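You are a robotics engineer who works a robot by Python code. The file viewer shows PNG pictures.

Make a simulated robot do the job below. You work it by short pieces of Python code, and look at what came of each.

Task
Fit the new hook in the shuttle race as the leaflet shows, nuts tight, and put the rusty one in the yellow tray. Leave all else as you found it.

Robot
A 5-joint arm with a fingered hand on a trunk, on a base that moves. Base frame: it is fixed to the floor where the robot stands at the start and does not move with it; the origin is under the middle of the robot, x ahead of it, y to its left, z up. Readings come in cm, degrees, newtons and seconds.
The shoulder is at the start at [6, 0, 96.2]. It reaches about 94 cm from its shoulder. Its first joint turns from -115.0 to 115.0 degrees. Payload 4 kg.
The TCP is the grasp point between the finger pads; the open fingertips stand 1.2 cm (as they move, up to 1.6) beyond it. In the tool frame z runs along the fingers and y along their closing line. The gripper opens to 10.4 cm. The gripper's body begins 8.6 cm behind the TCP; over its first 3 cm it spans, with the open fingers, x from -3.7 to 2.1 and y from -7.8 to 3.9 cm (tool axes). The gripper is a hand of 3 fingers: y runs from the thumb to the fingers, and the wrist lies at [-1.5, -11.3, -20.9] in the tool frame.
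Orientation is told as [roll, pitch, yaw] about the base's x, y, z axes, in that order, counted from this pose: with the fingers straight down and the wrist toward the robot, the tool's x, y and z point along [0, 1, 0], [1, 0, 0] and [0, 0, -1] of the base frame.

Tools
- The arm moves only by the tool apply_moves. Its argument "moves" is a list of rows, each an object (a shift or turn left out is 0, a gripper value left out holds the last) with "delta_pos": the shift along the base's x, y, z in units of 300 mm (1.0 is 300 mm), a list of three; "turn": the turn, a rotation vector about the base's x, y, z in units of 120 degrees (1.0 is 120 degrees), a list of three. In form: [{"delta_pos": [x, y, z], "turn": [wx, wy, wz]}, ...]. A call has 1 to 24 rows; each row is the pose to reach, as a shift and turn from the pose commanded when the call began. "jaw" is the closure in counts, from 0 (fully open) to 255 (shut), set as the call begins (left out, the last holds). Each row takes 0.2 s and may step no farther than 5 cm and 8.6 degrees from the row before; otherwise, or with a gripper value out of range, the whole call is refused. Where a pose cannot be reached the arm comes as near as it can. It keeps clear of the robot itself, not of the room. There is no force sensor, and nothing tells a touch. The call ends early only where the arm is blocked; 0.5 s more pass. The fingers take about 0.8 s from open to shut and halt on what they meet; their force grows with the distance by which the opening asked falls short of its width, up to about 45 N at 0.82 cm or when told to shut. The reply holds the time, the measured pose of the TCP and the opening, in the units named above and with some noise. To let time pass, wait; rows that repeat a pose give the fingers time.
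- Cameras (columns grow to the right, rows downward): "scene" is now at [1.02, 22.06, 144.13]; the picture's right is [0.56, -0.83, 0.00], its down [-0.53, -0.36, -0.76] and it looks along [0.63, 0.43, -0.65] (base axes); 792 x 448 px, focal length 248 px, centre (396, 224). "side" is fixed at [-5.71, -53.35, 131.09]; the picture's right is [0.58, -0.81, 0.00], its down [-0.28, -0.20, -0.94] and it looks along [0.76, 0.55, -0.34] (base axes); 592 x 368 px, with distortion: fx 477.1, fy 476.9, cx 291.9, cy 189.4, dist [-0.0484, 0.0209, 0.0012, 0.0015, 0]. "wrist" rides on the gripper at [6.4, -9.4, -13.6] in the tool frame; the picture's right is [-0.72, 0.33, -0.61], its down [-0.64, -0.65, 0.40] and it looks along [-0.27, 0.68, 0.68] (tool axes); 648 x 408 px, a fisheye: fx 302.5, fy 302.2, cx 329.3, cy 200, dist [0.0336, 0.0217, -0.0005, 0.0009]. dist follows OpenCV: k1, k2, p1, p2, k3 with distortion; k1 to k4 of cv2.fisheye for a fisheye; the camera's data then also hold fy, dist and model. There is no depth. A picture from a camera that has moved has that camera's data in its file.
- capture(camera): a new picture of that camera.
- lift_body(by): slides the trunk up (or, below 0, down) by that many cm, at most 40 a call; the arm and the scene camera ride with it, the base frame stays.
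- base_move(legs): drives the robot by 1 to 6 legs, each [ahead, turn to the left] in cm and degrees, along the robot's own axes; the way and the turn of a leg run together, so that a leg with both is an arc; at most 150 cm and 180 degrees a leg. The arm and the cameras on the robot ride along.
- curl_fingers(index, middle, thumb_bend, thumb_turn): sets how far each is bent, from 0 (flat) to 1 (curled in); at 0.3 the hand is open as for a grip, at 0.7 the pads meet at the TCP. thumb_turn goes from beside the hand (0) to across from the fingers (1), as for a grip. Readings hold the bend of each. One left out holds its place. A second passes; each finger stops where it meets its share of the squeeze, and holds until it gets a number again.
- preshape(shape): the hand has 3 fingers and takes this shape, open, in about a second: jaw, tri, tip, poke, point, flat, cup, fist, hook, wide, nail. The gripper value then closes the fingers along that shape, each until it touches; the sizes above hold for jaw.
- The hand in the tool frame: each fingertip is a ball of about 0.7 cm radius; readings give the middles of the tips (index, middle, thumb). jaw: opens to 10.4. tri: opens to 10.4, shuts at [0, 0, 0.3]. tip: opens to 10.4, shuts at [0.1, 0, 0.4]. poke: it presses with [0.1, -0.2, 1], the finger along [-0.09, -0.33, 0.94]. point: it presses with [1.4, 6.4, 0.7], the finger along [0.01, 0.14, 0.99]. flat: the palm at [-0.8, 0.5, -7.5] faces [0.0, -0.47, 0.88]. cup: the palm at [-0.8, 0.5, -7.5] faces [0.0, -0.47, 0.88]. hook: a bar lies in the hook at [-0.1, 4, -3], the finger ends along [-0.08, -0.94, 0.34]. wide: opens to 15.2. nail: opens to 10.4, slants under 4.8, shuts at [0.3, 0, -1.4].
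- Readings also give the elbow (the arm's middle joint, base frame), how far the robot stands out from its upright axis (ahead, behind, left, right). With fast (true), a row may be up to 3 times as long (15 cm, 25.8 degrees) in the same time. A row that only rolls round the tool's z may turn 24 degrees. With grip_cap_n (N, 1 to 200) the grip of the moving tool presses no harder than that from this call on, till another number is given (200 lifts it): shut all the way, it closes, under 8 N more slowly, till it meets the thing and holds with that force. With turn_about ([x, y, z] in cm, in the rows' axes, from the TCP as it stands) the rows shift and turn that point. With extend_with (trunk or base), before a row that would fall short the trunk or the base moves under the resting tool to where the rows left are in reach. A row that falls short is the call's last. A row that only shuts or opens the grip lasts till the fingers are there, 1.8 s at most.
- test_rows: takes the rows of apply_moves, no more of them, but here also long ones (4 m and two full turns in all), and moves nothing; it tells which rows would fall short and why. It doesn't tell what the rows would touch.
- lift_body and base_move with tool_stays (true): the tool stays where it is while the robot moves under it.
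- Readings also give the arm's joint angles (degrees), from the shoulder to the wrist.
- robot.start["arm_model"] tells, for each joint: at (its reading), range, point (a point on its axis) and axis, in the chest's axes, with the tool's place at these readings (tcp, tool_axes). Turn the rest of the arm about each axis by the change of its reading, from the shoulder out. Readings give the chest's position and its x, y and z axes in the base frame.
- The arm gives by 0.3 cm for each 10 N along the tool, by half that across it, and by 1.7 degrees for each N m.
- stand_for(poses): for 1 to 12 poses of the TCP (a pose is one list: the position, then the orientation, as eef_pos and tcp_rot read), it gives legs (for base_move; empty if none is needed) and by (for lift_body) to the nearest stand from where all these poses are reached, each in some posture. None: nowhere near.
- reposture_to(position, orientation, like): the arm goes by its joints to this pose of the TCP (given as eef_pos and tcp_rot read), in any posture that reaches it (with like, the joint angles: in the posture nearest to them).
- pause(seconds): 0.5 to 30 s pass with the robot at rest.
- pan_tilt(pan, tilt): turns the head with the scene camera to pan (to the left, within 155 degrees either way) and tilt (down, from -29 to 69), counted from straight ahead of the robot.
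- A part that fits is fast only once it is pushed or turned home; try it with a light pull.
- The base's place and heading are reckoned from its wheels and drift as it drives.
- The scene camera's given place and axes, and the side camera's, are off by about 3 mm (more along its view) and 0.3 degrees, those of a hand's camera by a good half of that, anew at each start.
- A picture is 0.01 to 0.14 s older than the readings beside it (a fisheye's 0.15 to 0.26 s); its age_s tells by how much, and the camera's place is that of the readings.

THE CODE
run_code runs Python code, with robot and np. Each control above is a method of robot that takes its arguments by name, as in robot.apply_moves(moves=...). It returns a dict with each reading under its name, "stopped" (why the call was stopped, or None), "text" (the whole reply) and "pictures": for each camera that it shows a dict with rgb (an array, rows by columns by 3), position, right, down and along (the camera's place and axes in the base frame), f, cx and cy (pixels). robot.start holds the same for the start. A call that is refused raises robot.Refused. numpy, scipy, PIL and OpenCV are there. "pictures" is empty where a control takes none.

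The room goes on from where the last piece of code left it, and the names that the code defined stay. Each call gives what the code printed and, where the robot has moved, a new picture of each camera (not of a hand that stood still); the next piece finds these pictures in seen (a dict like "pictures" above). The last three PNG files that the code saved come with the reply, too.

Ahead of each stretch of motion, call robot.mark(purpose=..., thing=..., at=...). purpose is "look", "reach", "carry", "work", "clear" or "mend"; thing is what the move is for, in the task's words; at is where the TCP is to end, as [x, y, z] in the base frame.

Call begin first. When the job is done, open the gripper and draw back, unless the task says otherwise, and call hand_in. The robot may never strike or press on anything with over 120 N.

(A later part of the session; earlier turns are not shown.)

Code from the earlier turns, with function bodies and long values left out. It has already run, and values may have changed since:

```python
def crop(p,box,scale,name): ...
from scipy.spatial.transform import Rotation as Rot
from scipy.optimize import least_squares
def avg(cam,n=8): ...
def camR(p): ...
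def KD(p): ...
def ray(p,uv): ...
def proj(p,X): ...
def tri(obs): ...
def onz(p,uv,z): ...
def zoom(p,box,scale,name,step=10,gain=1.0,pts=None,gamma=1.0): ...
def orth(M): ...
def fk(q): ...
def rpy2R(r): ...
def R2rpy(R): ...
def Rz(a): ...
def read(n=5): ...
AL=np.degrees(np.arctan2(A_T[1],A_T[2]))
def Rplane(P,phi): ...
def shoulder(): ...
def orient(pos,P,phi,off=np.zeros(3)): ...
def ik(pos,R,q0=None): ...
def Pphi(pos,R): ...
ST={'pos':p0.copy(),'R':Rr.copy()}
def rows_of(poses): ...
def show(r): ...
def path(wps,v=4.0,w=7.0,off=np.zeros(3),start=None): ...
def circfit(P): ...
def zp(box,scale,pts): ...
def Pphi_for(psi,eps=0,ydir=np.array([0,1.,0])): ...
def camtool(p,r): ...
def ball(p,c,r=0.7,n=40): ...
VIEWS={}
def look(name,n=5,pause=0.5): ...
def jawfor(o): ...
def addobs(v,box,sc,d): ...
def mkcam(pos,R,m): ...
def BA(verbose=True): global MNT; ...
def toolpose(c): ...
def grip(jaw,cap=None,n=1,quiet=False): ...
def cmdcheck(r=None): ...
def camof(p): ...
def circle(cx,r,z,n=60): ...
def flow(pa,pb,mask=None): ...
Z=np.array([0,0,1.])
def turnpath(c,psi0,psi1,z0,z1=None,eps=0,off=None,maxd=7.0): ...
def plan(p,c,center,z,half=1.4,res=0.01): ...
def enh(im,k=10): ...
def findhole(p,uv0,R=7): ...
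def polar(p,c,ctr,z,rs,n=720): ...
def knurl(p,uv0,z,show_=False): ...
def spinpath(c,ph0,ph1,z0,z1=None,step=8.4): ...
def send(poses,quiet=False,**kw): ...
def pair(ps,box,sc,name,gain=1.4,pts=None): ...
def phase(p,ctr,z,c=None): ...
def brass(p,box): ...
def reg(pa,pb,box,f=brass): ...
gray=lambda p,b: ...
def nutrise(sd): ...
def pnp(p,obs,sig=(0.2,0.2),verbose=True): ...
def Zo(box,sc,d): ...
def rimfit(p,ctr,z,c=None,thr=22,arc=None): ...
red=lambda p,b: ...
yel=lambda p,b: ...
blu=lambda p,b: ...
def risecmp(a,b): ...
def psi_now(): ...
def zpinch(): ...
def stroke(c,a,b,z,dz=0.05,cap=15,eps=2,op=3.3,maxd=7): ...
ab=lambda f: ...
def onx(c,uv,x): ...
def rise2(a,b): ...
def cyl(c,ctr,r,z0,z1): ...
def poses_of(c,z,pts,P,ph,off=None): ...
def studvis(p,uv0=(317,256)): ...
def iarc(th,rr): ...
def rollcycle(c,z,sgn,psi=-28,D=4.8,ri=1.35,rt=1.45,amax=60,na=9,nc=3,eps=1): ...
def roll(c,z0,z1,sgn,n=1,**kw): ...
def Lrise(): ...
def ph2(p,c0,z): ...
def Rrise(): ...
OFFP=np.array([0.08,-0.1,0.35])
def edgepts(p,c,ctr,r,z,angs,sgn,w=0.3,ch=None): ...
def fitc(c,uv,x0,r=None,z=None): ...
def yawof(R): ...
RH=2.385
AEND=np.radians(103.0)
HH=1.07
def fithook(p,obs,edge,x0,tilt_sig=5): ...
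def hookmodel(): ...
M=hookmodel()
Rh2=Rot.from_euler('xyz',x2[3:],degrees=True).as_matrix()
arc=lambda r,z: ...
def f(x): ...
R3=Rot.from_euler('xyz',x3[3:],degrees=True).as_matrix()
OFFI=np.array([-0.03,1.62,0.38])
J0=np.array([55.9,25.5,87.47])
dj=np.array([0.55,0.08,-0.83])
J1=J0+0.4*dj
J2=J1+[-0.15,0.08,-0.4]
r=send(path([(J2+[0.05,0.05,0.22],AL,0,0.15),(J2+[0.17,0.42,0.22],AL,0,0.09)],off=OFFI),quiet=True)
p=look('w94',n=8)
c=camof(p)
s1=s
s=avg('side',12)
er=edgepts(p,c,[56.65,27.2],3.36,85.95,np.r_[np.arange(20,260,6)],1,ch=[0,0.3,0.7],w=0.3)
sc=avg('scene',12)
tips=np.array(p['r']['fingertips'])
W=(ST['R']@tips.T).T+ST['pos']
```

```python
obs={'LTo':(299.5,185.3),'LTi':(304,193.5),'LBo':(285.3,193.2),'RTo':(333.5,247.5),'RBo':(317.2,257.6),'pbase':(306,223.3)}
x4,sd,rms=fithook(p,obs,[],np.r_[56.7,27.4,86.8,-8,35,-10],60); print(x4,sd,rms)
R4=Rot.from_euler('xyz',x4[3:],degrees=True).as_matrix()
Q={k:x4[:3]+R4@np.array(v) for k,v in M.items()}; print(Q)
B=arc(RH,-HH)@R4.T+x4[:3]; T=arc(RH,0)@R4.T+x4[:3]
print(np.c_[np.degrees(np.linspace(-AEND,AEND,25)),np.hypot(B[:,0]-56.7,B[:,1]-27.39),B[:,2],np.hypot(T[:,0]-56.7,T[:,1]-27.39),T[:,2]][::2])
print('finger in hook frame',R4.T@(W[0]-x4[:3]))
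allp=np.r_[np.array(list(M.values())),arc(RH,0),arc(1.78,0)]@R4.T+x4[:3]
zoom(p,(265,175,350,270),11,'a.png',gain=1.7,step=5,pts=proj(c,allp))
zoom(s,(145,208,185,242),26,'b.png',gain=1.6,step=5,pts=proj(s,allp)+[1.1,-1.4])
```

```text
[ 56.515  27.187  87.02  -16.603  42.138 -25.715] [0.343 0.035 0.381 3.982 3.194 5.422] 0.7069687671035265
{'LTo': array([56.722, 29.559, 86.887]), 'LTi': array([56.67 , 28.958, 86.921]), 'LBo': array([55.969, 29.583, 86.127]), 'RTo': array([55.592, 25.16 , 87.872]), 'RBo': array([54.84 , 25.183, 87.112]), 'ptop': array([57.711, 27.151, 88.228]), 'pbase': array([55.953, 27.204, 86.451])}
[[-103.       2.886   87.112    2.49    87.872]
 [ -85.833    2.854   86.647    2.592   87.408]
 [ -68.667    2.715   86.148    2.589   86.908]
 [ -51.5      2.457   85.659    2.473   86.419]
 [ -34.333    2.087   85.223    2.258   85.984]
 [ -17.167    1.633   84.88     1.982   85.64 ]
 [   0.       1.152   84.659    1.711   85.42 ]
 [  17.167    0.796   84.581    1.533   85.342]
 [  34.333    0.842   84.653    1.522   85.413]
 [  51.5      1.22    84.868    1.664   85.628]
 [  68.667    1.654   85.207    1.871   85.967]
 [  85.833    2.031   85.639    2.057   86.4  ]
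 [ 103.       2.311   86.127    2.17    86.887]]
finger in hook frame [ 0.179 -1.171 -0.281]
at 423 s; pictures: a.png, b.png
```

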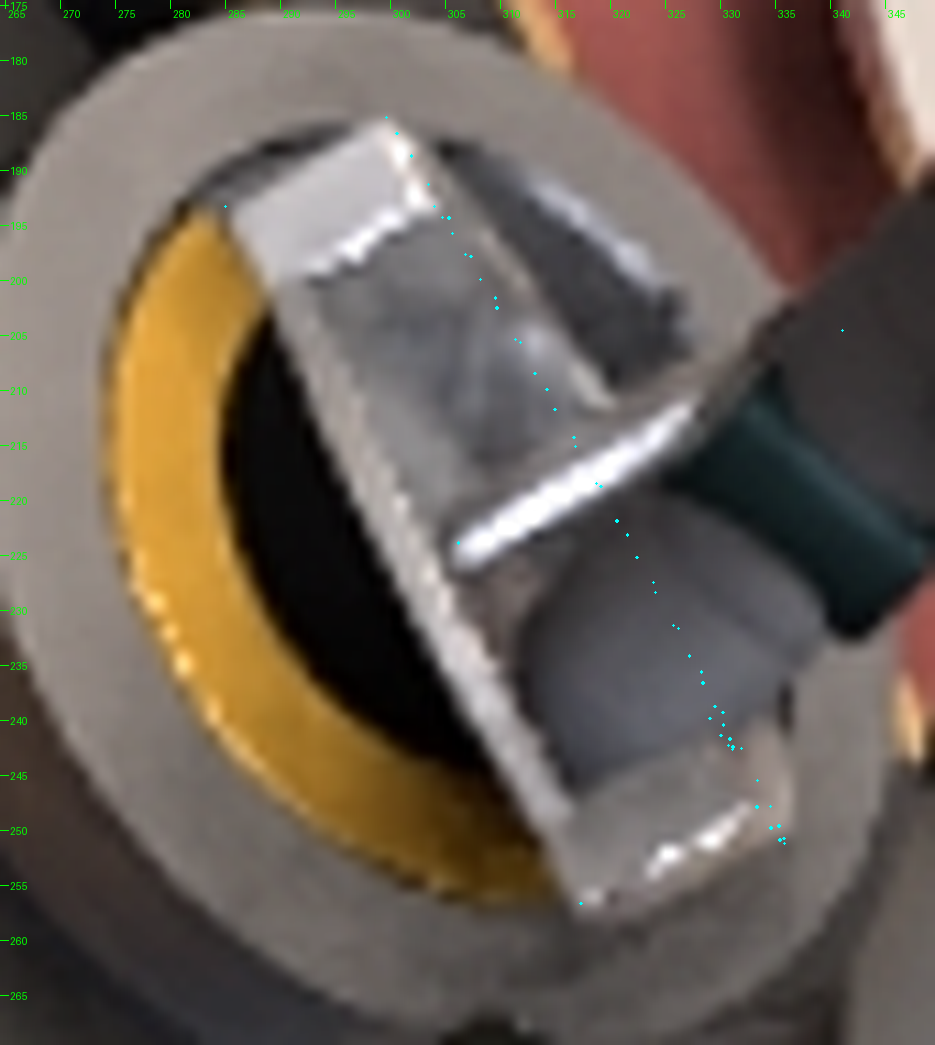

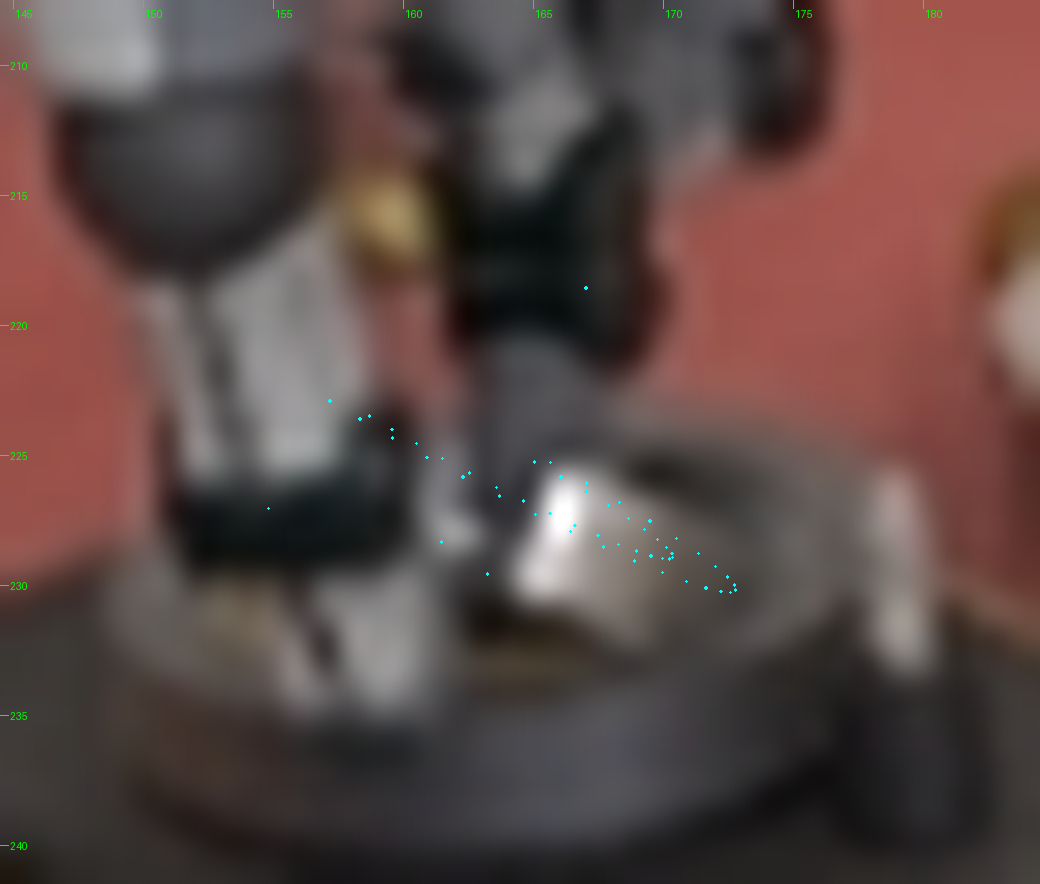

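```python
K0=ST['pos']+ST['R']@OFFI; print(K0)
r=send(path([(K0+[0.35,0.15,0.7],AL,0,0.14),(K0+[0.45,0.1,1.9],AL,0,0.3)],off=OFFI),quiet=True); print(np.array(r['eef_pos'])-ST['pos'])
p=look('w95',n=8); c=camof(p)
zoom(p,(235,175,345,295),9,'a.png',gain=1.7,step=5)
s=avg('side',12); zoom(s,(145,208,185,242),26,'b.png',gain=1.6,step=5)
```

```text
[56.14  26.032 86.958]
[ 0.291  0.278 -0.048]
{'stopped': None, 'time': 425.9, 'eef_pos': [55.39, 25.7, 89.23], 'tcp_rot': [0.1, 0.0, 25.8], 'opening': 2.08, 'bend': [0.62, 0.93, 0.62, 1.0], 'fingertips': [[0.14, 1.65, 0.48], [-0.93, -0.41, -4.76], [0.01, -1.78, 0.3]], 'joint angles': [-25.9, 16.3, 0.0, 109.1, 0.0, 17.5, 0.2], 'chest position': [0.02, 0.07, 96.18]}
 err pos [ 0.271  0.248 -0.008] rot [ 0.09   0.044 -0.078]
 cam in cmd tool [  6.472  -9.13  -13.652]
at 426 s; pictures: scene, wrist, side, a.png, b.png
```

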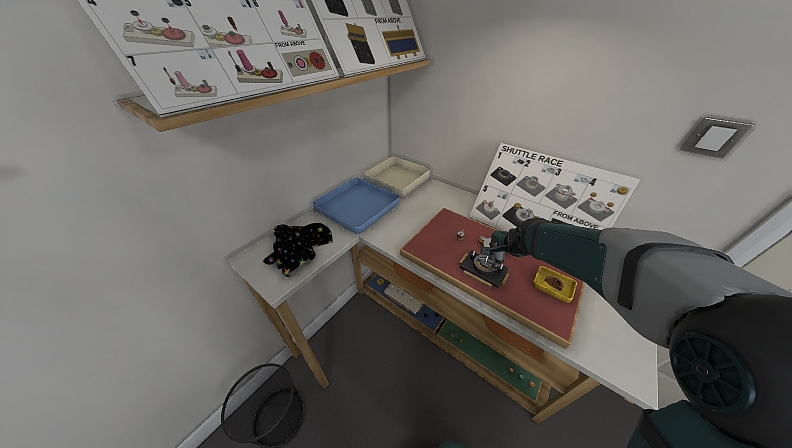

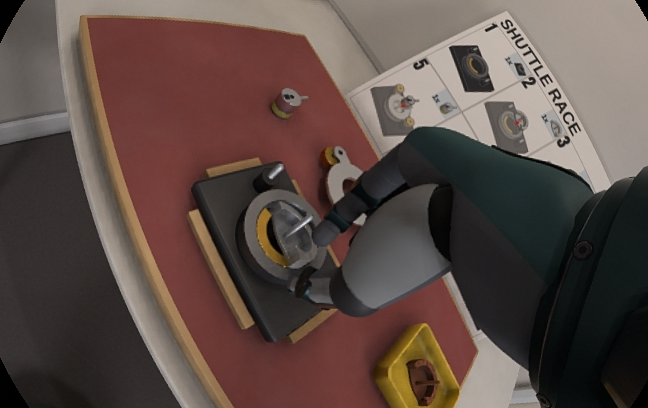

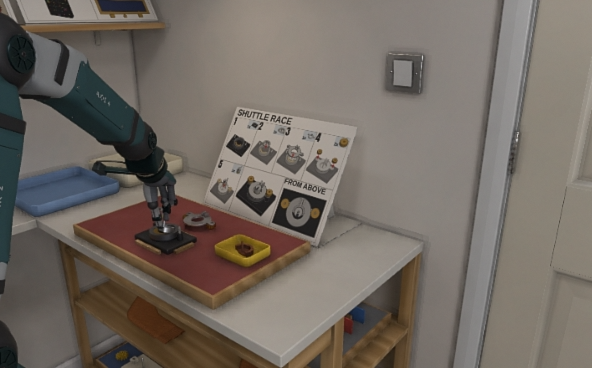

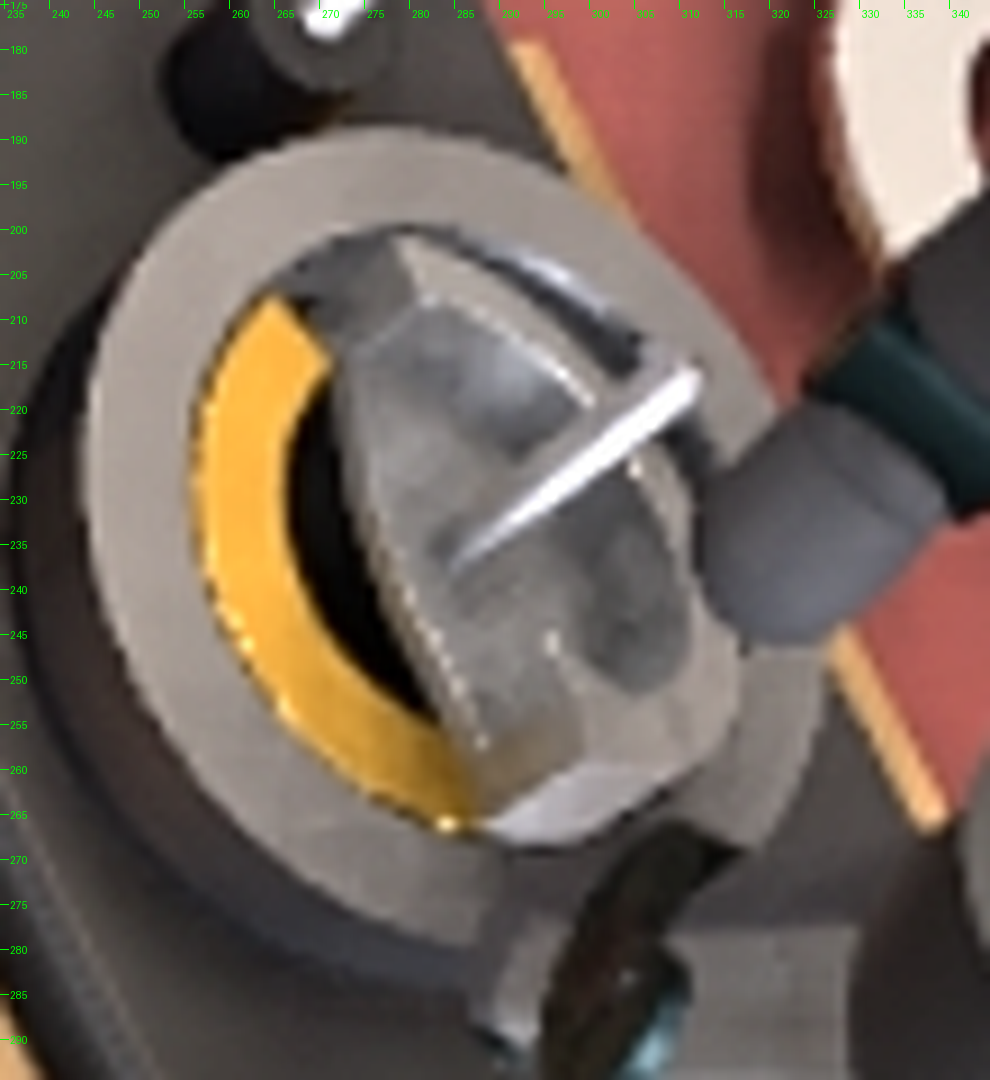

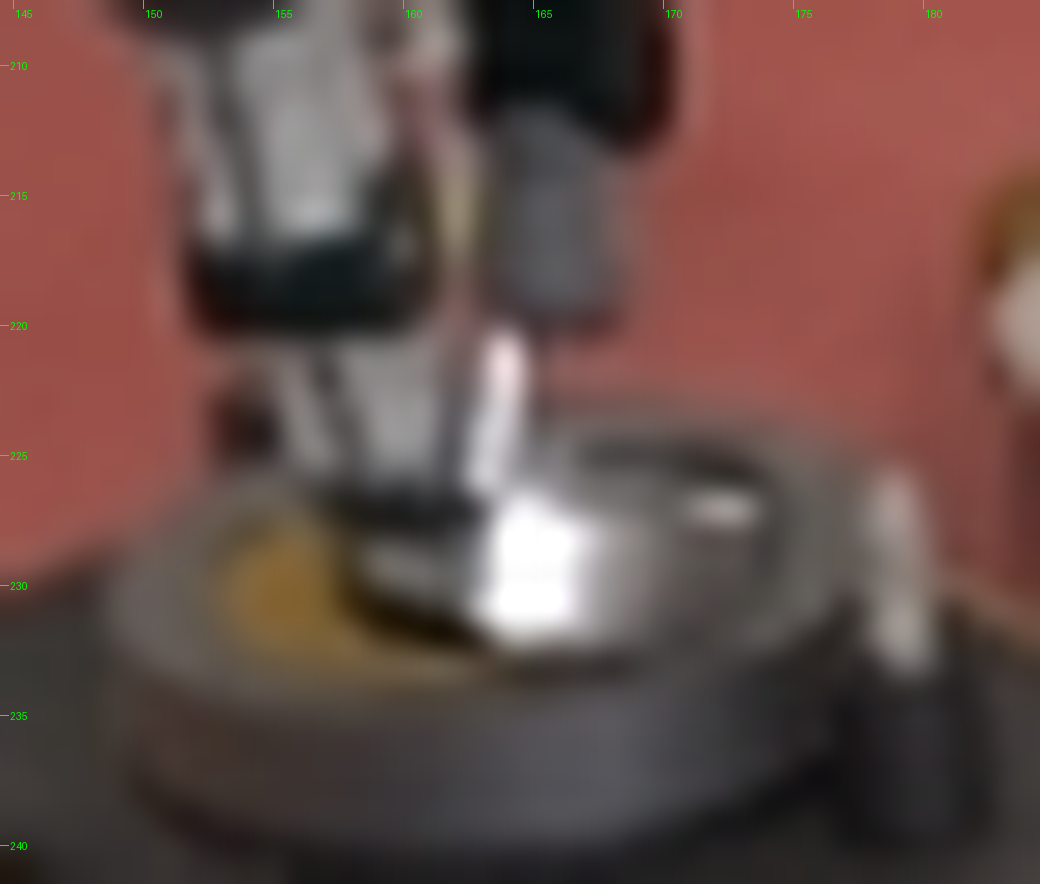

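```python
er=edgepts(p,c,[56.65,27.3],3.36,85.95,np.r_[np.arange(0,235,6)],1,ch=[0,0.3,0.7],w=0.3)
print(fitc(c,er[:,:2],[56.8,27.5,85.95,3.36],z=85.95),fitc(c,er[:,:2],[56.8,27.5,85.95,3.36],r=3.36))
obs={'LTo':(277.8,200.5),'LTi':(281.8,208.3),'RTo':(299.5,259.3),'RBo':(287.6,266.3),'pbase':(284.3,235.8),'ptop':(310.0,215.3)}
def fit2(p,obs,x0,side=None,rimpts=(),zmin=None,tilt_sig=60):
    c=camof(p); M=hookmodel(); X=np.array([M[k] for k in obs]); uv=np.array(list(obs.values()))
    def f(x):
        R=Rot.from_euler('xyz',x[3:],degrees=True).as_matrix(); res=[((proj(c,X@R.T+x[:3])-uv)/0.5).ravel(),x[3:5]/tilt_sig]; n=R[:,2]
        for u,v,r_ in rimpts:
            d=ray(c,(u,v)); d=d[1] if isinstance(d,tuple) else d; t=((x[:3]-c['position'])@n)/(d@n); res.append([(np.linalg.norm(c['position']+t*d-x[:3])-r_)/0.05])
        if side:
            for k,u in side.items(): res.append((proj(s,x[:3]+R@np.array(M[k]))+SOFF-u)/0.4)
        if zmin: res.append([((arc(RH,-HH)@R.T+x[:3])[:,2].min()-zmin)/0.08])
        return np.concatenate(res)
    s_=least_squares(f,x0,loss='soft_l1'); return s_.x,np.sqrt(np.diag(np.linalg.inv(s_.jac.T@s_.jac))),s_.fun
SOFF=np.array([1.15,-1.5])
x5,sd,fun=fit2(p,obs,np.r_[56.7,27.4,86.5,-8,20,-20],side={'ptop':(164,220.6),'RBo':(163.2,232.0),'RTo':(164,227.2)},rimpts=[(316.5,250,RH),(314,257.5,RH),(311,246,1.78),(290,206.5,RH),(300,214,RH),(291,211.5,1.78),(298,217,1.78)]); print(x5,sd,fun)
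R5=Rot.from_euler('xyz',x5[3:],degrees=True).as_matrix()
Q={k:x5[:3]+R5@np.array(v) for k,v in M.items()}; print(Q,'axis',R5[:,2])
B=arc(RH,-HH)@R5.T+x5[:3]; T=arc(RH,0)@R5.T+x5[:3]
print(np.c_[np.degrees(np.linspace(-AEND,AEND,25)),np.hypot(B[:,0]-56.66,B[:,1]-27.3),B[:,2],np.hypot(T[:,0]-56.66,T[:,1]-27.3),T[:,2]][::2])
allp=np.r_[np.array(list(M.values())),arc(RH,0),arc(1.78,0)]@R5.T+x5[:3]
zoom(p,(235,175,345,295),9,'a.png',gain=1.7,step=5,pts=proj(c,allp))
zoom(s,(145,208,185,242),26,'b.png',gain=1.6,step=5,pts=proj(s,allp)+SOFF)
```

```text
(array([56.676, 27.435, 85.95 ,  3.349]), np.float64(0.026383236117700715)) (array([56.718, 27.437, 85.896,  3.36 ]), np.float64(0.02648617093373466))
[ 56.714  27.468  86.51  -15.478  16.795 -27.634] [0.059 0.017 0.07  0.763 0.993 0.922] [-0.723  0.646 -1.197 -0.808 -0.786 -1.559  0.129  0.593  1.157 -0.256  1.331  0.432 -0.258  0.28  -1.141 -0.035  0.052 -1.792  0.084  0.285  0.825
  1.041 -3.753 -0.142  0.865 -0.521  0.835]
{'LTo': array([57.139, 29.773, 86.071]), 'LTi': array([57.031, 29.188, 86.183]), 'LBo': array([56.742, 29.658, 85.084]), 'RTo': array([55.379, 25.639, 87.259]), 'RBo': array([54.982, 25.524, 86.272]), 'ptop': array([57.344, 27.65 , 88.079]), 'pbase': array([56.417, 27.382, 85.772])} axis [0.37  0.107 0.923]
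[[-103.       2.443   86.272    2.098   87.259]
 [ -85.833    2.405   86.081    2.143   87.068]
 [ -68.667    2.352   85.84     2.194   86.827]
 [ -51.5      2.276   85.571    2.236   86.558]
 [ -34.333    2.178   85.298    2.258   86.285]
 [ -17.167    2.065   85.044    2.263   86.032]
 [   0.       1.958   84.834    2.26    85.821]
 [  17.167    1.886   84.685    2.264   85.672]
 [  34.333    1.875   84.61     2.287   85.597]
 [  51.5      1.936   84.617    2.334   85.604]
 [  68.667    2.056   84.705    2.399   85.692]
 [  85.833    2.208   84.865    2.466   85.852]
 [ 103.       2.36    85.084    2.519   86.071]]
at 426 s; pictures: a.png, b.png
```

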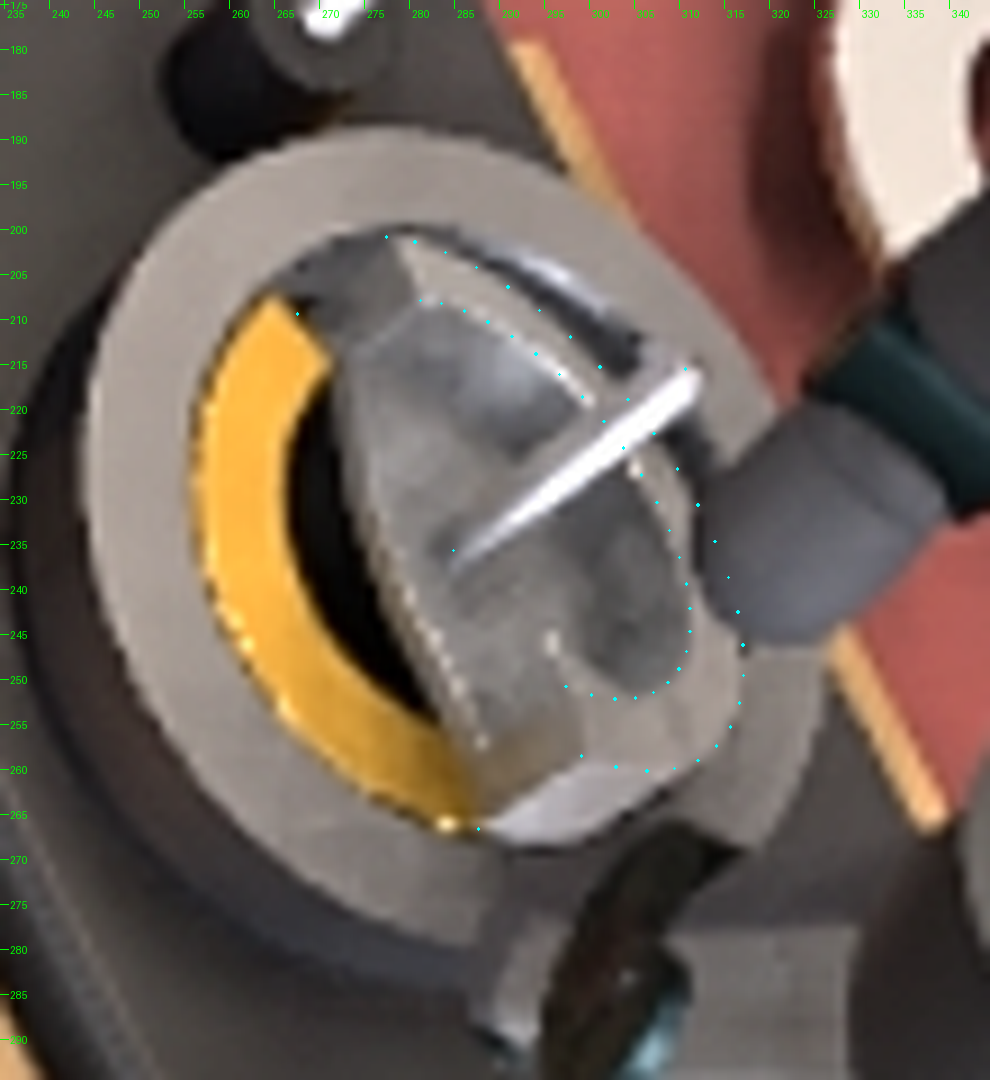

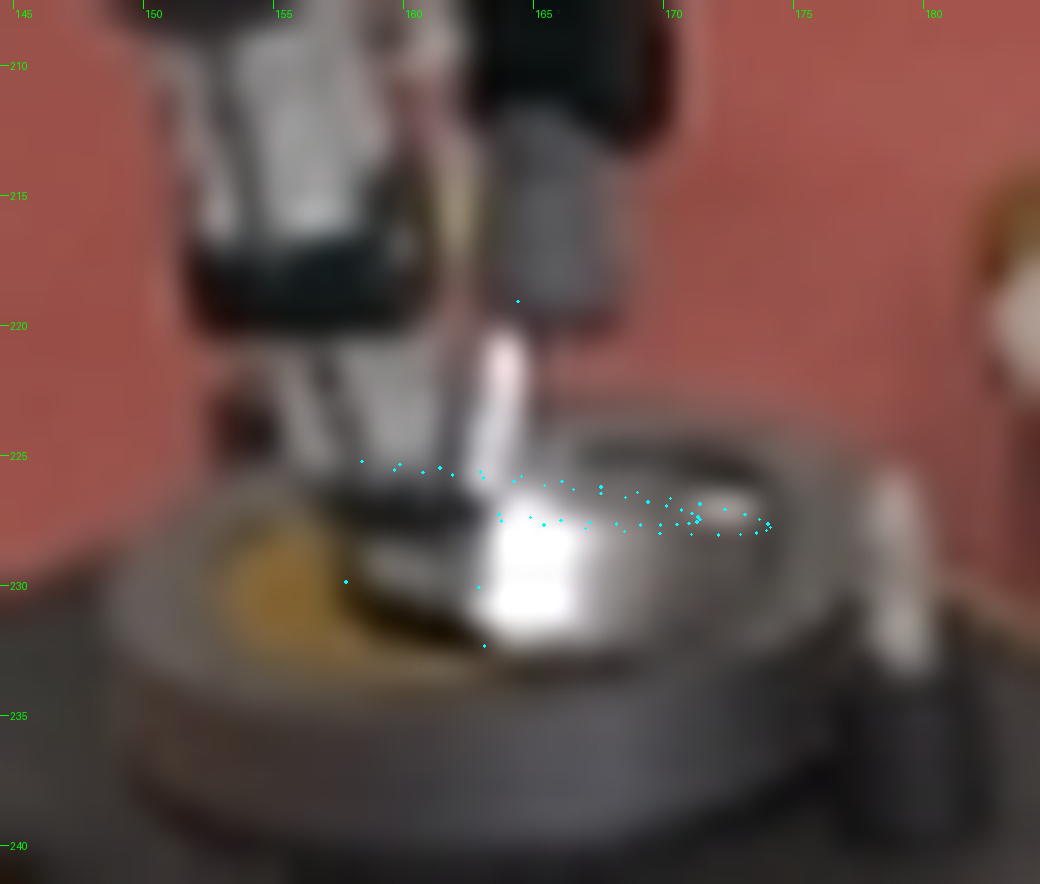

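```python
ax5=R5[:,2]; G5=x5[:3]+R5@[0,0,1.05]; print('grip point',G5)
Rt=Rot.from_euler('xyz',[0,6,-2],degrees=True).as_matrix(); Gt=np.array([56.8,27.43,88.2])
def ff(v,w=1):
    Ra=orient(G5,v[0],v[1],OFFP)[0]; Rb=orient(Gt,v[2],v[3],OFFP)[0]
    return np.r_[np.degrees(Rot.from_matrix(Rb@Ra.T@R5@Rt.T).as_rotvec()),w*np.degrees(np.arcsin(Ra[:,1]@ax5))]
for v0 in ([15,15,31,-10],[20,40,40,10],[15,-20,31,-40]):
    s_=least_squares(ff,v0); v=s_.x; Ra=orient(G5,v[0],v[1],OFFP)[0]; Rb=orient(Gt,v[2],v[3],OFFP)[0]
    print(v,s_.fun,'pin in tool',Ra.T@ax5,'pinch az',yawof(Ra),yawof(Rb))
```

```text
grip point [57.103 27.58  87.479]
[ 11.174  -0.531  27.847 -19.344] [-8.621 -4.617 -4.781 -3.518] pin in tool [-0.077 -0.061 -0.995] pinch az 27.33846521551176 43.7765523860643
[ 11.173  -0.525  27.847 -19.338] [-8.621 -4.617 -4.781 -3.518] pin in tool [-0.077 -0.061 -0.995] pinch az 27.332655644096185 43.771330947034876
[ 11.173  -0.527  27.847 -19.34 ] [-8.621 -4.617 -4.781 -3.518] pin in tool [-0.077 -0.061 -0.995] pinch az 27.334845387118627 43.77333373368787
at 426 s; pictures: none, as the robot has not moved
```

```python
def Pphi_dir(G,d,off=OFFP,v0=(20,0)):
    s_=least_squares(lambda v:orient(G,v[0],v[1],off)[0][:,1]-d,v0); return s_.x[0],s_.x[1],np.linalg.norm(s_.fun)
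def twist(R):
    "lean, azimuth of the lean, and twist of the hook"
    a=R[:,2]; k=np.cross(Z,a); th=np.arccos(a[2]); S=Rot.from_rotvec(k/max(np.linalg.norm(k),1e-9)*th).as_matrix(); T=S.T@R
    return np.degrees(th),np.degrees(np.arctan2(a[1],a[0])),np.degrees(np.arctan2(T[1,0],T[0,0]))
def mkR(th,az,tw): return Rot.from_rotvec(np.radians(th)*np.array([-np.sin(np.radians(az)),np.cos(np.radians(az)),0])).as_matrix()@Rz(tw)
print('now',twist(R5),'w89',twist(R3),twist(Rh2))
dl=np.array([np.cos(np.radians(29)),np.sin(np.radians(29)),0])
Pa,pha,_=Pphi_dir(G5,R5@dl); Ra=orient(G5,Pa,pha,OFFP)[0]; print(Pa,pha,'pin in tool',Ra.T@ax5)
Re=mkR(21,12,-1); Pb,phb,_=Pphi_dir(G5,Re@dl); Rb=orient(G5,Pb,phb,OFFP)[0]; print(Pb,phb,'pin in tool',Rb.T@Re[:,2])
print('no slip',twist(Rb@Ra.T@R5))
Rc=orient(G5,Pb+14,phb+2,OFFP)[0]; print(twist(Rc@Rb.T@Re))
rows=rows_of([(G5-Ra@OFFP,Ra),(G5-Rb@OFFP,Rb)]); print(robot.test_rows(moves=rows)['text'])
for R_ in (Ra,Rb): print([(R_@(np.array(t)-OFFP)+G5).round(2) for t in [(0,1.4,0.4),(0,-1.55,0.3),(-0.9,-0.4,-4.8)]])
print(ST['pos']+ST['R']@OFFP)
```

```text
now (np.float64(22.687051187831443), np.float64(16.147500767467125), np.float64(-25.334933955755996)) w89 (np.float64(28.095333910744912), np.float64(-1.7429341231890778), np.float64(0.8139456454103292)) (np.float64(25.66856421712739), np.float64(-2.184155780282874), np.float64(0.8821444613644361))
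16.335331390242796 26.5463027655563 pin in tool [ 0.224 -0.    -0.975]
16.86154957090788 -2.4454229356764845 pin in tool [-0.118 -0.    -0.993]
no slip (np.float64(24.214306033565155), np.float64(64.39313422783663), np.float64(2.52263268379854))
(np.float64(8.97874786552549), np.float64(-19.886502948684992), np.float64(-2.1331926991075054))
every row is in reach
fingertips at the last pose, as now bent (base frame): [[58.7, 28.5, 86.8], [59.0, 27.6, 92.3], [55.9, 26.9, 88.1]]
[array([58.47, 27.57, 86.86]), array([55.78, 27.43, 88.06]), array([58.77, 25.99, 92.2 ])]
[array([58.36, 28.19, 86.92]), array([55.97, 26.86, 88.03]), array([58.85, 27.51, 92.43])]
[54.994 25.48  88.888]
at 426 s; pictures: scene, wrist, side
```

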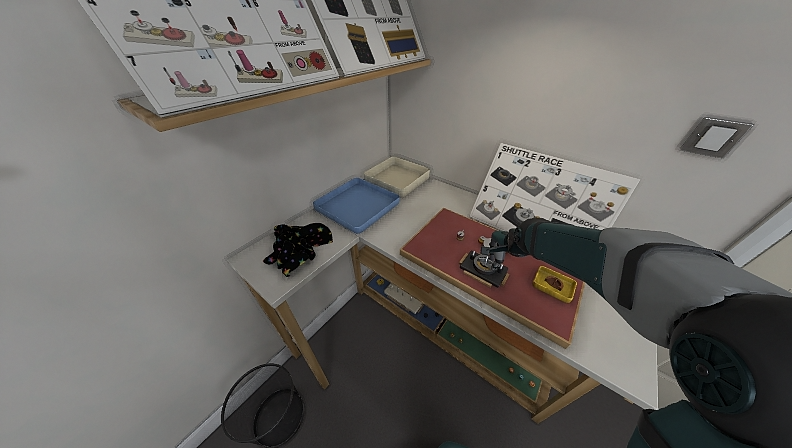

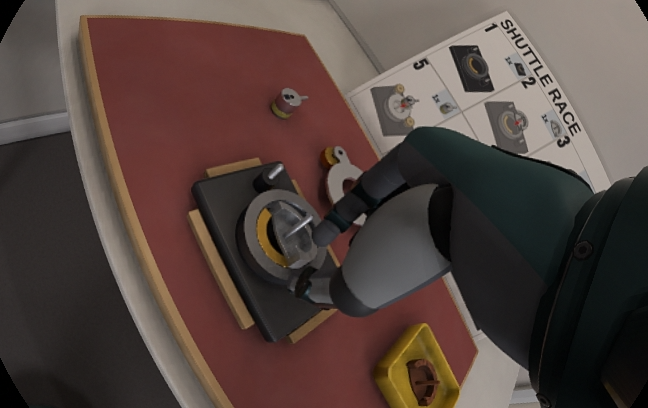

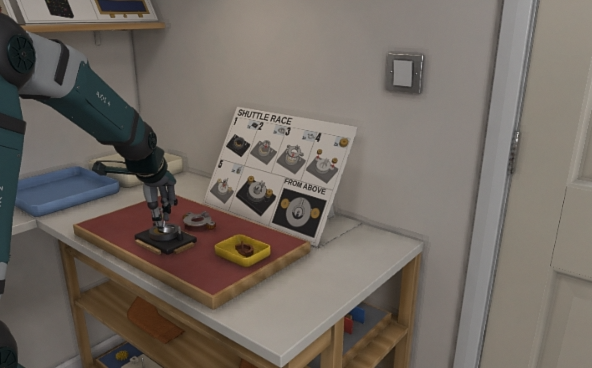

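```python
robot.mark(purpose='mend',thing='new hook',at=[57.2,27.6,87.8])
send(path([(np.array([55.9,26.0,90.0]),31,8,1.0),(np.array([57.3,27.2,90.3]),21,20,1.2),(G5+2.0*ax5,Pa,pha,0.9),(G5,Pa,pha,0.7)],off=OFFP),quiet=True,jaw=jawfor(1.5))
p=look('w96',n=8); c=camof(p)
er=edgepts(p,c,[56.7,27.43],3.36,85.95,np.r_[np.arange(40,250,6)],1,ch=[0,0.3,0.7],w=0.3)
print(fitc(c,er[:,:2],[56.8,27.5,85.95,3.36],z=85.95),fitc(c,er[:,:2],[56.8,27.5,85.95,3.36],r=3.36))
tips=np.array(p['r']['fingertips']); W=(ST['R']@tips.T).T+ST['pos']
zoom(p,(240,190,365,325),8,'a.png',gain=1.6,step=5,pts=np.r_[proj(c,allp),proj(c,W),er[:,:2]])
s=avg('side',12); zoom(s,(145,200,190,242),24,'b.png',gain=1.6,step=5)
```

```text
{'stopped': None, 'time': 428.8, 'eef_pos': [57.39, 27.52, 87.67], 'tcp_rot': [7.7, 22.2, 2.6], 'opening': 1.31, 'bend': [0.63, 0.93, 0.65, 1.0], 'fingertips': [[0.07, 1.4, 0.4], [-0.93, -0.41, -4.76], [0.01, -1.53, 0.32]], 'joint angles': [-25.3, 31.0, 0.0, 85.2, 0.0, 47.6, 26.6], 'chest position': [0.02, 0.07, 96.18]}
 err pos [ 0.062  0.056 -0.082] rot [-0.094  0.074 -0.018]
 cam in cmd tool [  6.632  -9.099 -13.638]
(array([56.842, 27.526, 85.95 ,  3.367]), np.float64(0.010282514443873651)) (array([56.835, 27.535, 85.991,  3.36 ]), np.float64(0.010259598124889965))
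at 429 s; pictures: scene, wrist, side, a.png, b.png
```

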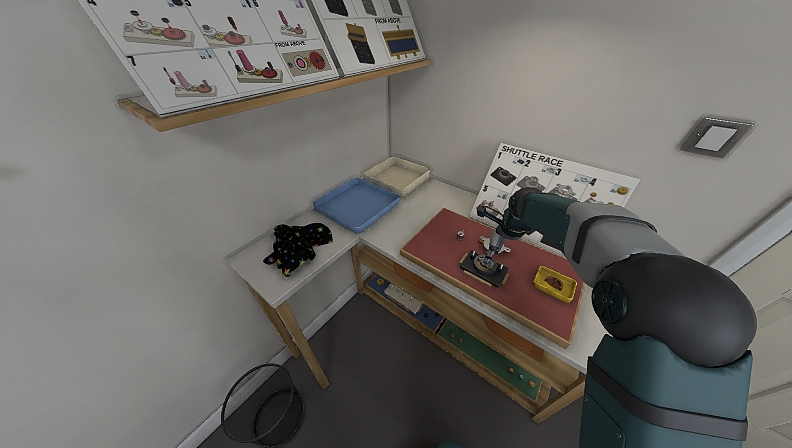

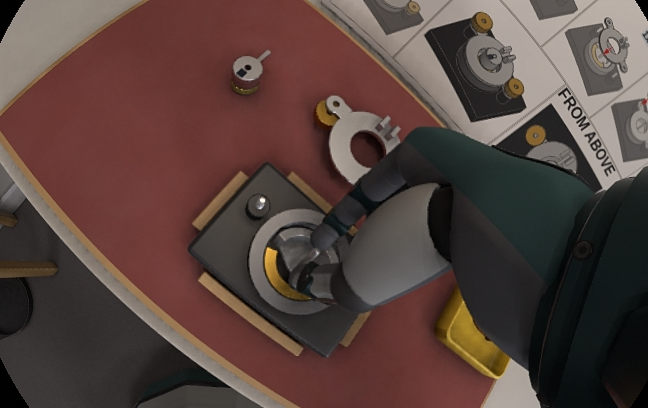

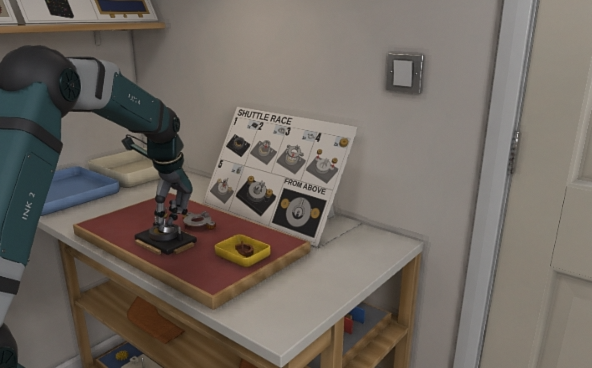

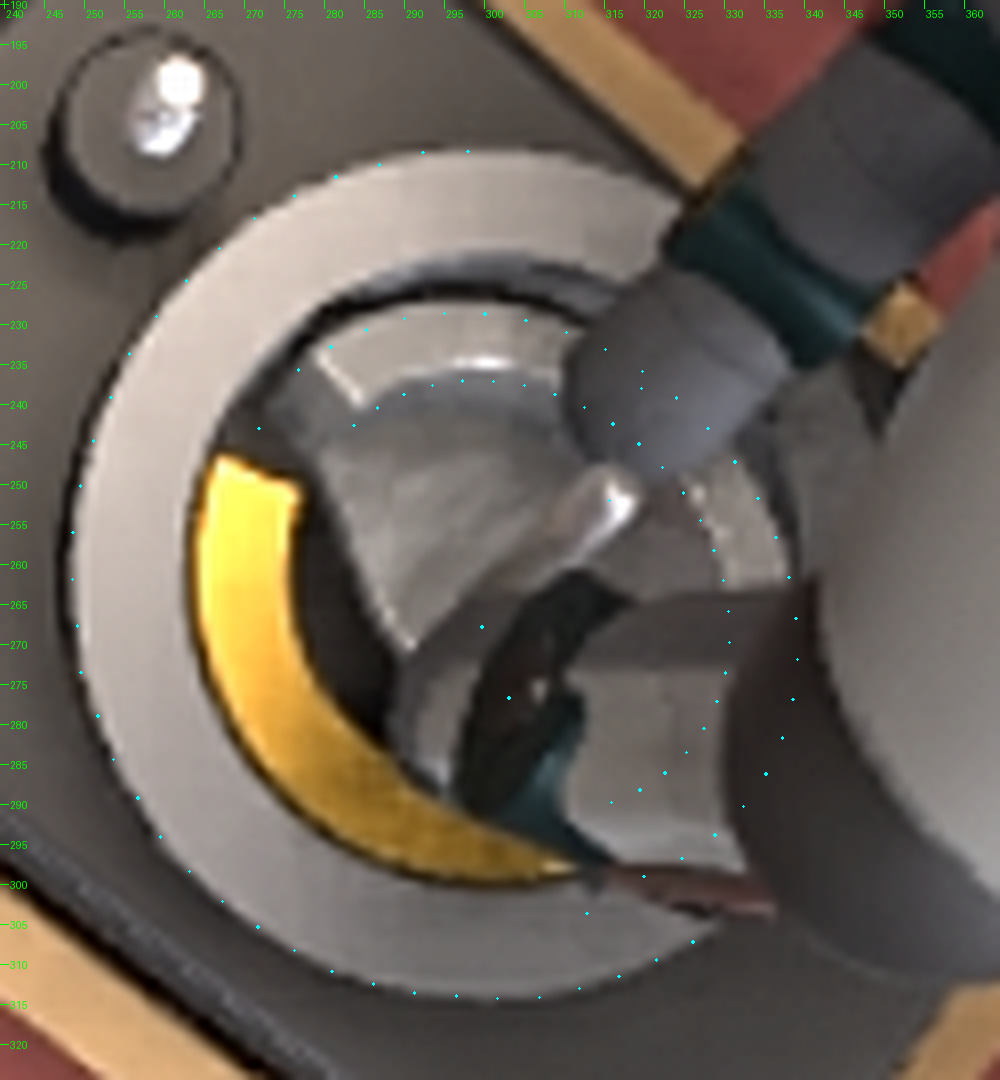

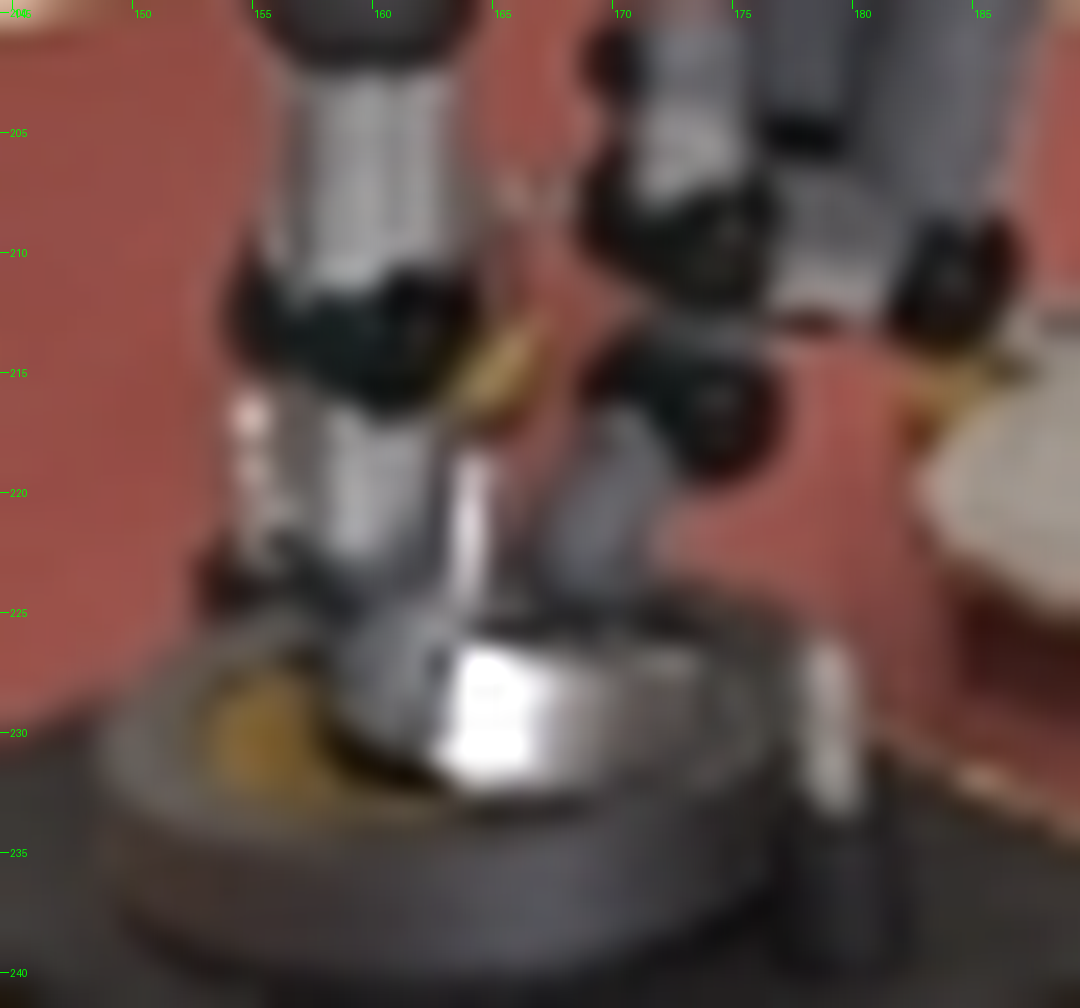

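```python
RC=np.array([56.78,27.48,85.95])
def racecam(p,angs,g=(56.75,27.45)):
    "camera moved so that the race's rim comes at its known place"
    c=camof(p); er=edgepts(p,c,g,3.36,85.95,angs,1,ch=[0,0.3,0.7],w=0.3)
    def f(d):
        cc=dict(c); cc['position']=c['position']+d; Q=np.array([onz(cc,u,85.95) for u in er[:,:2]])
        return np.r_[(np.linalg.norm(Q[:,:2]-RC[:2],axis=1)-3.36)/0.02,(d[2]-(p['r']['eef_pos'][2]-p['cmd'][0][2]))/0.06]
    d=least_squares(f,np.zeros(3),loss='soft_l1').x; cc=dict(c); cc['position']=c['position']+d; p['cam']=cc; p['d']=d; return cc,d
c95,d95=racecam(VIEWS['w95'],np.arange(0,235,6)); c96,d96=racecam(VIEWS['w96'],np.arange(40,250,6)); print(d95,d96)
def fitm(views,x0,side=None):
    M=hookmodel()
    def f(x):
        R=Rot.from_euler('xyz',x[3:],degrees=True).as_matrix(); res=[]; n=R[:,2]
        for c,obs,rimpts in views:
            X=np.array([M[k] for k in obs]); uv=np.array(list(obs.values())); res.append(((proj(c,X@R.T+x[:3])-uv)/0.5).ravel())
            for u,v,r_ in rimpts:
                d=ray(c,(u,v)); d=d[1] if isinstance(d,tuple) else d; t=((x[:3]-c['position'])@n)/(d@n); res.append([(np.linalg.norm(c['position']+t*d-x[:3])-r_)/0.05])
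        if side:
            for k,u in side.items(): res.append((proj(s,x[:3]+R@np.array(M[k]))+SOFF-u)/0.4)
        return np.concatenate(res)
    s_=least_squares(f,x0,loss='soft_l1'); return s_.x,np.sqrt(np.diag(np.linalg.inv(s_.jac.T@s_.jac))),s_.fun
v95=(c95,obs,[(316.5,250,RH),(314,257.5,RH),(311,246,1.78),(290,206.5,RH),(300,214,RH),(291,211.5,1.78),(298,217,1.78)])
v96=(c96,{'LTo':(278.2,232.8),'LTi':(284.6,240.6),'LBo':(272,240),'ptop':(315.6,250.8)},[(287,228.6,RH),(298,227.2,RH),(309,229.3,RH),(292,236.5,1.78),(300,235.6,1.78),(326.5,255,1.78),(330,262,1.78),(337.5,260,RH)])
x6,sd,fun=fitm([v95,v96],x5,side={'ptop':(164,218.9),'RBo':(163.2,232.0)}); print(x6,sd,fun)
R6=Rot.from_euler('xyz',x6[3:],degrees=True).as_matrix(); print(twist(R6))
for h in (0.8,1.05,1.3,1.7): print(h,ST['R'].T@(x6[:3]+R6@[0,0,h]-ST['pos']-d96))
print('ptop tri',tri([c95,c96],[(310.0,215.3),(315.6,250.8)]) if True else '')
```

```text
[0.083 0.046 0.027] [-0.055 -0.057 -0.05 ]
[ 56.701  27.505  86.629 -15.469  16.458 -29.167] [0.024 0.013 0.037 0.613 0.705 0.83 ] [ 0.142  0.471 -0.659 -0.867 -2.928 -1.04  -2.251  0.992  0.583  0.052  1.322  0.995 -0.882 -0.262  0.264 -1.9    0.164  0.359  1.064 -1.801  1.057
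 -1.058 -0.173  0.359  1.466  0.492 -0.553 -0.449 -0.536 -0.656 -0.222 -0.33  -2.193 -0.429 -0.965  0.593 -0.744 -1.449 -0.305]
(np.float64(22.439214806155142), np.float64(15.16069959063136), np.float64(-26.916047101634803))
0.8 [ 0.133 -0.124  0.433]
1.05 [ 0.187 -0.124  0.189]
1.3 [ 0.241 -0.125 -0.055]
1.7 [ 0.328 -0.126 -0.446]
Traceback (most recent call last):
  File "code135", line 27, in <module>
    print('ptop tri',tri([c95,c96],[(310.0,215.3),(315.6,250.8)]) if True else '')
                     ~~~^^^^^^^^^^^^^^^^^^^^^^^^^^^^^^^^^^^^^^^^^
TypeError: tri() takes 1 positional argument but 2 were given
at 429 s; pictures: none, as the robot has not moved
```

```python
Ga=G5+ST['R'][:,0]*0.04
send(path([(Ga,Pa,pha)],off=OFFP),quiet=True)
r=grip(255,8,quiet=True); print(r['opening'],r['fingertips'],np.array(r['eef_pos'])-ST['pos'])
pa=look('w97',n=4,pause=0)
r=send(path([(Ga+[0,0.0,0.0],Pb+0.5,phb-0.5)],off=OFFP,w=3.5),quiet=True)
p=look('w98',n=8); c98,d98=racecam(p,np.arange(40,290,6),g=(56.8,27.5)); print(d98)
pair([pa,p],(245,200,350,320),6.5,'a.png',1.6)
s=avg('side',12); zoom(s,(145,200,190,242),24,'b.png',gain=1.6,step=5)
```

```text
0.11 [[0.29, 0.64, 0.32], [-0.89, -0.32, -5.28], [-0.03, -0.79, 0.18]] [ 0.092  0.026 -0.107]
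{'stopped': None, 'time': 430.6, 'eef_pos': [57.42, 27.53, 87.65], 'tcp_rot': [7.7, 22.2, 2.6], 'opening': 0.11, 'bend': [0.7, 0.97, 0.69, 1.0], 'fingertips': [[0.29, 0.64, 0.32], [-0.89, -0.32, -5.28], [-0.03, -0.79, 0.18]], 'joint angles': [-25.3, 31.0, 0.0, 85.2, 0.0, 47.6, 26.6], 'chest position': [0.03, 0.07, 96.18]}
 err pos [ 0.092  0.026 -0.107] rot [-0.094  0.074 -0.053]
 cam in cmd tool [  6.593  -9.074 -13.637]
{'stopped': None, 'time': 433.4, 'eef_pos': [57.42, 27.84, 87.83], 'tcp_rot': [-0.9, 19.8, 29.6], 'opening': 0.01, 'bend': [0.71, 1.0, 0.71, 1.0], 'fingertips': [[0.14, 0.23, 0.34], [-0.86, -0.21, -5.88], [-0.05, -0.55, 0.21]], 'joint angles': [-27.1, 32.1, 0.0, 82.9, 0.0, 47.7, -2.9], 'chest position': [0.03, 0.08, 96.18]}
 err pos [0.096 0.18  0.049] rot [-0.044  0.14   0.029]
 cam in cmd tool [  6.43   -9.185 -13.783]
[-0.064 -0.043  0.025]
at 433 s; pictures: scene, wrist, side, _t.png, a.png, b.png
```

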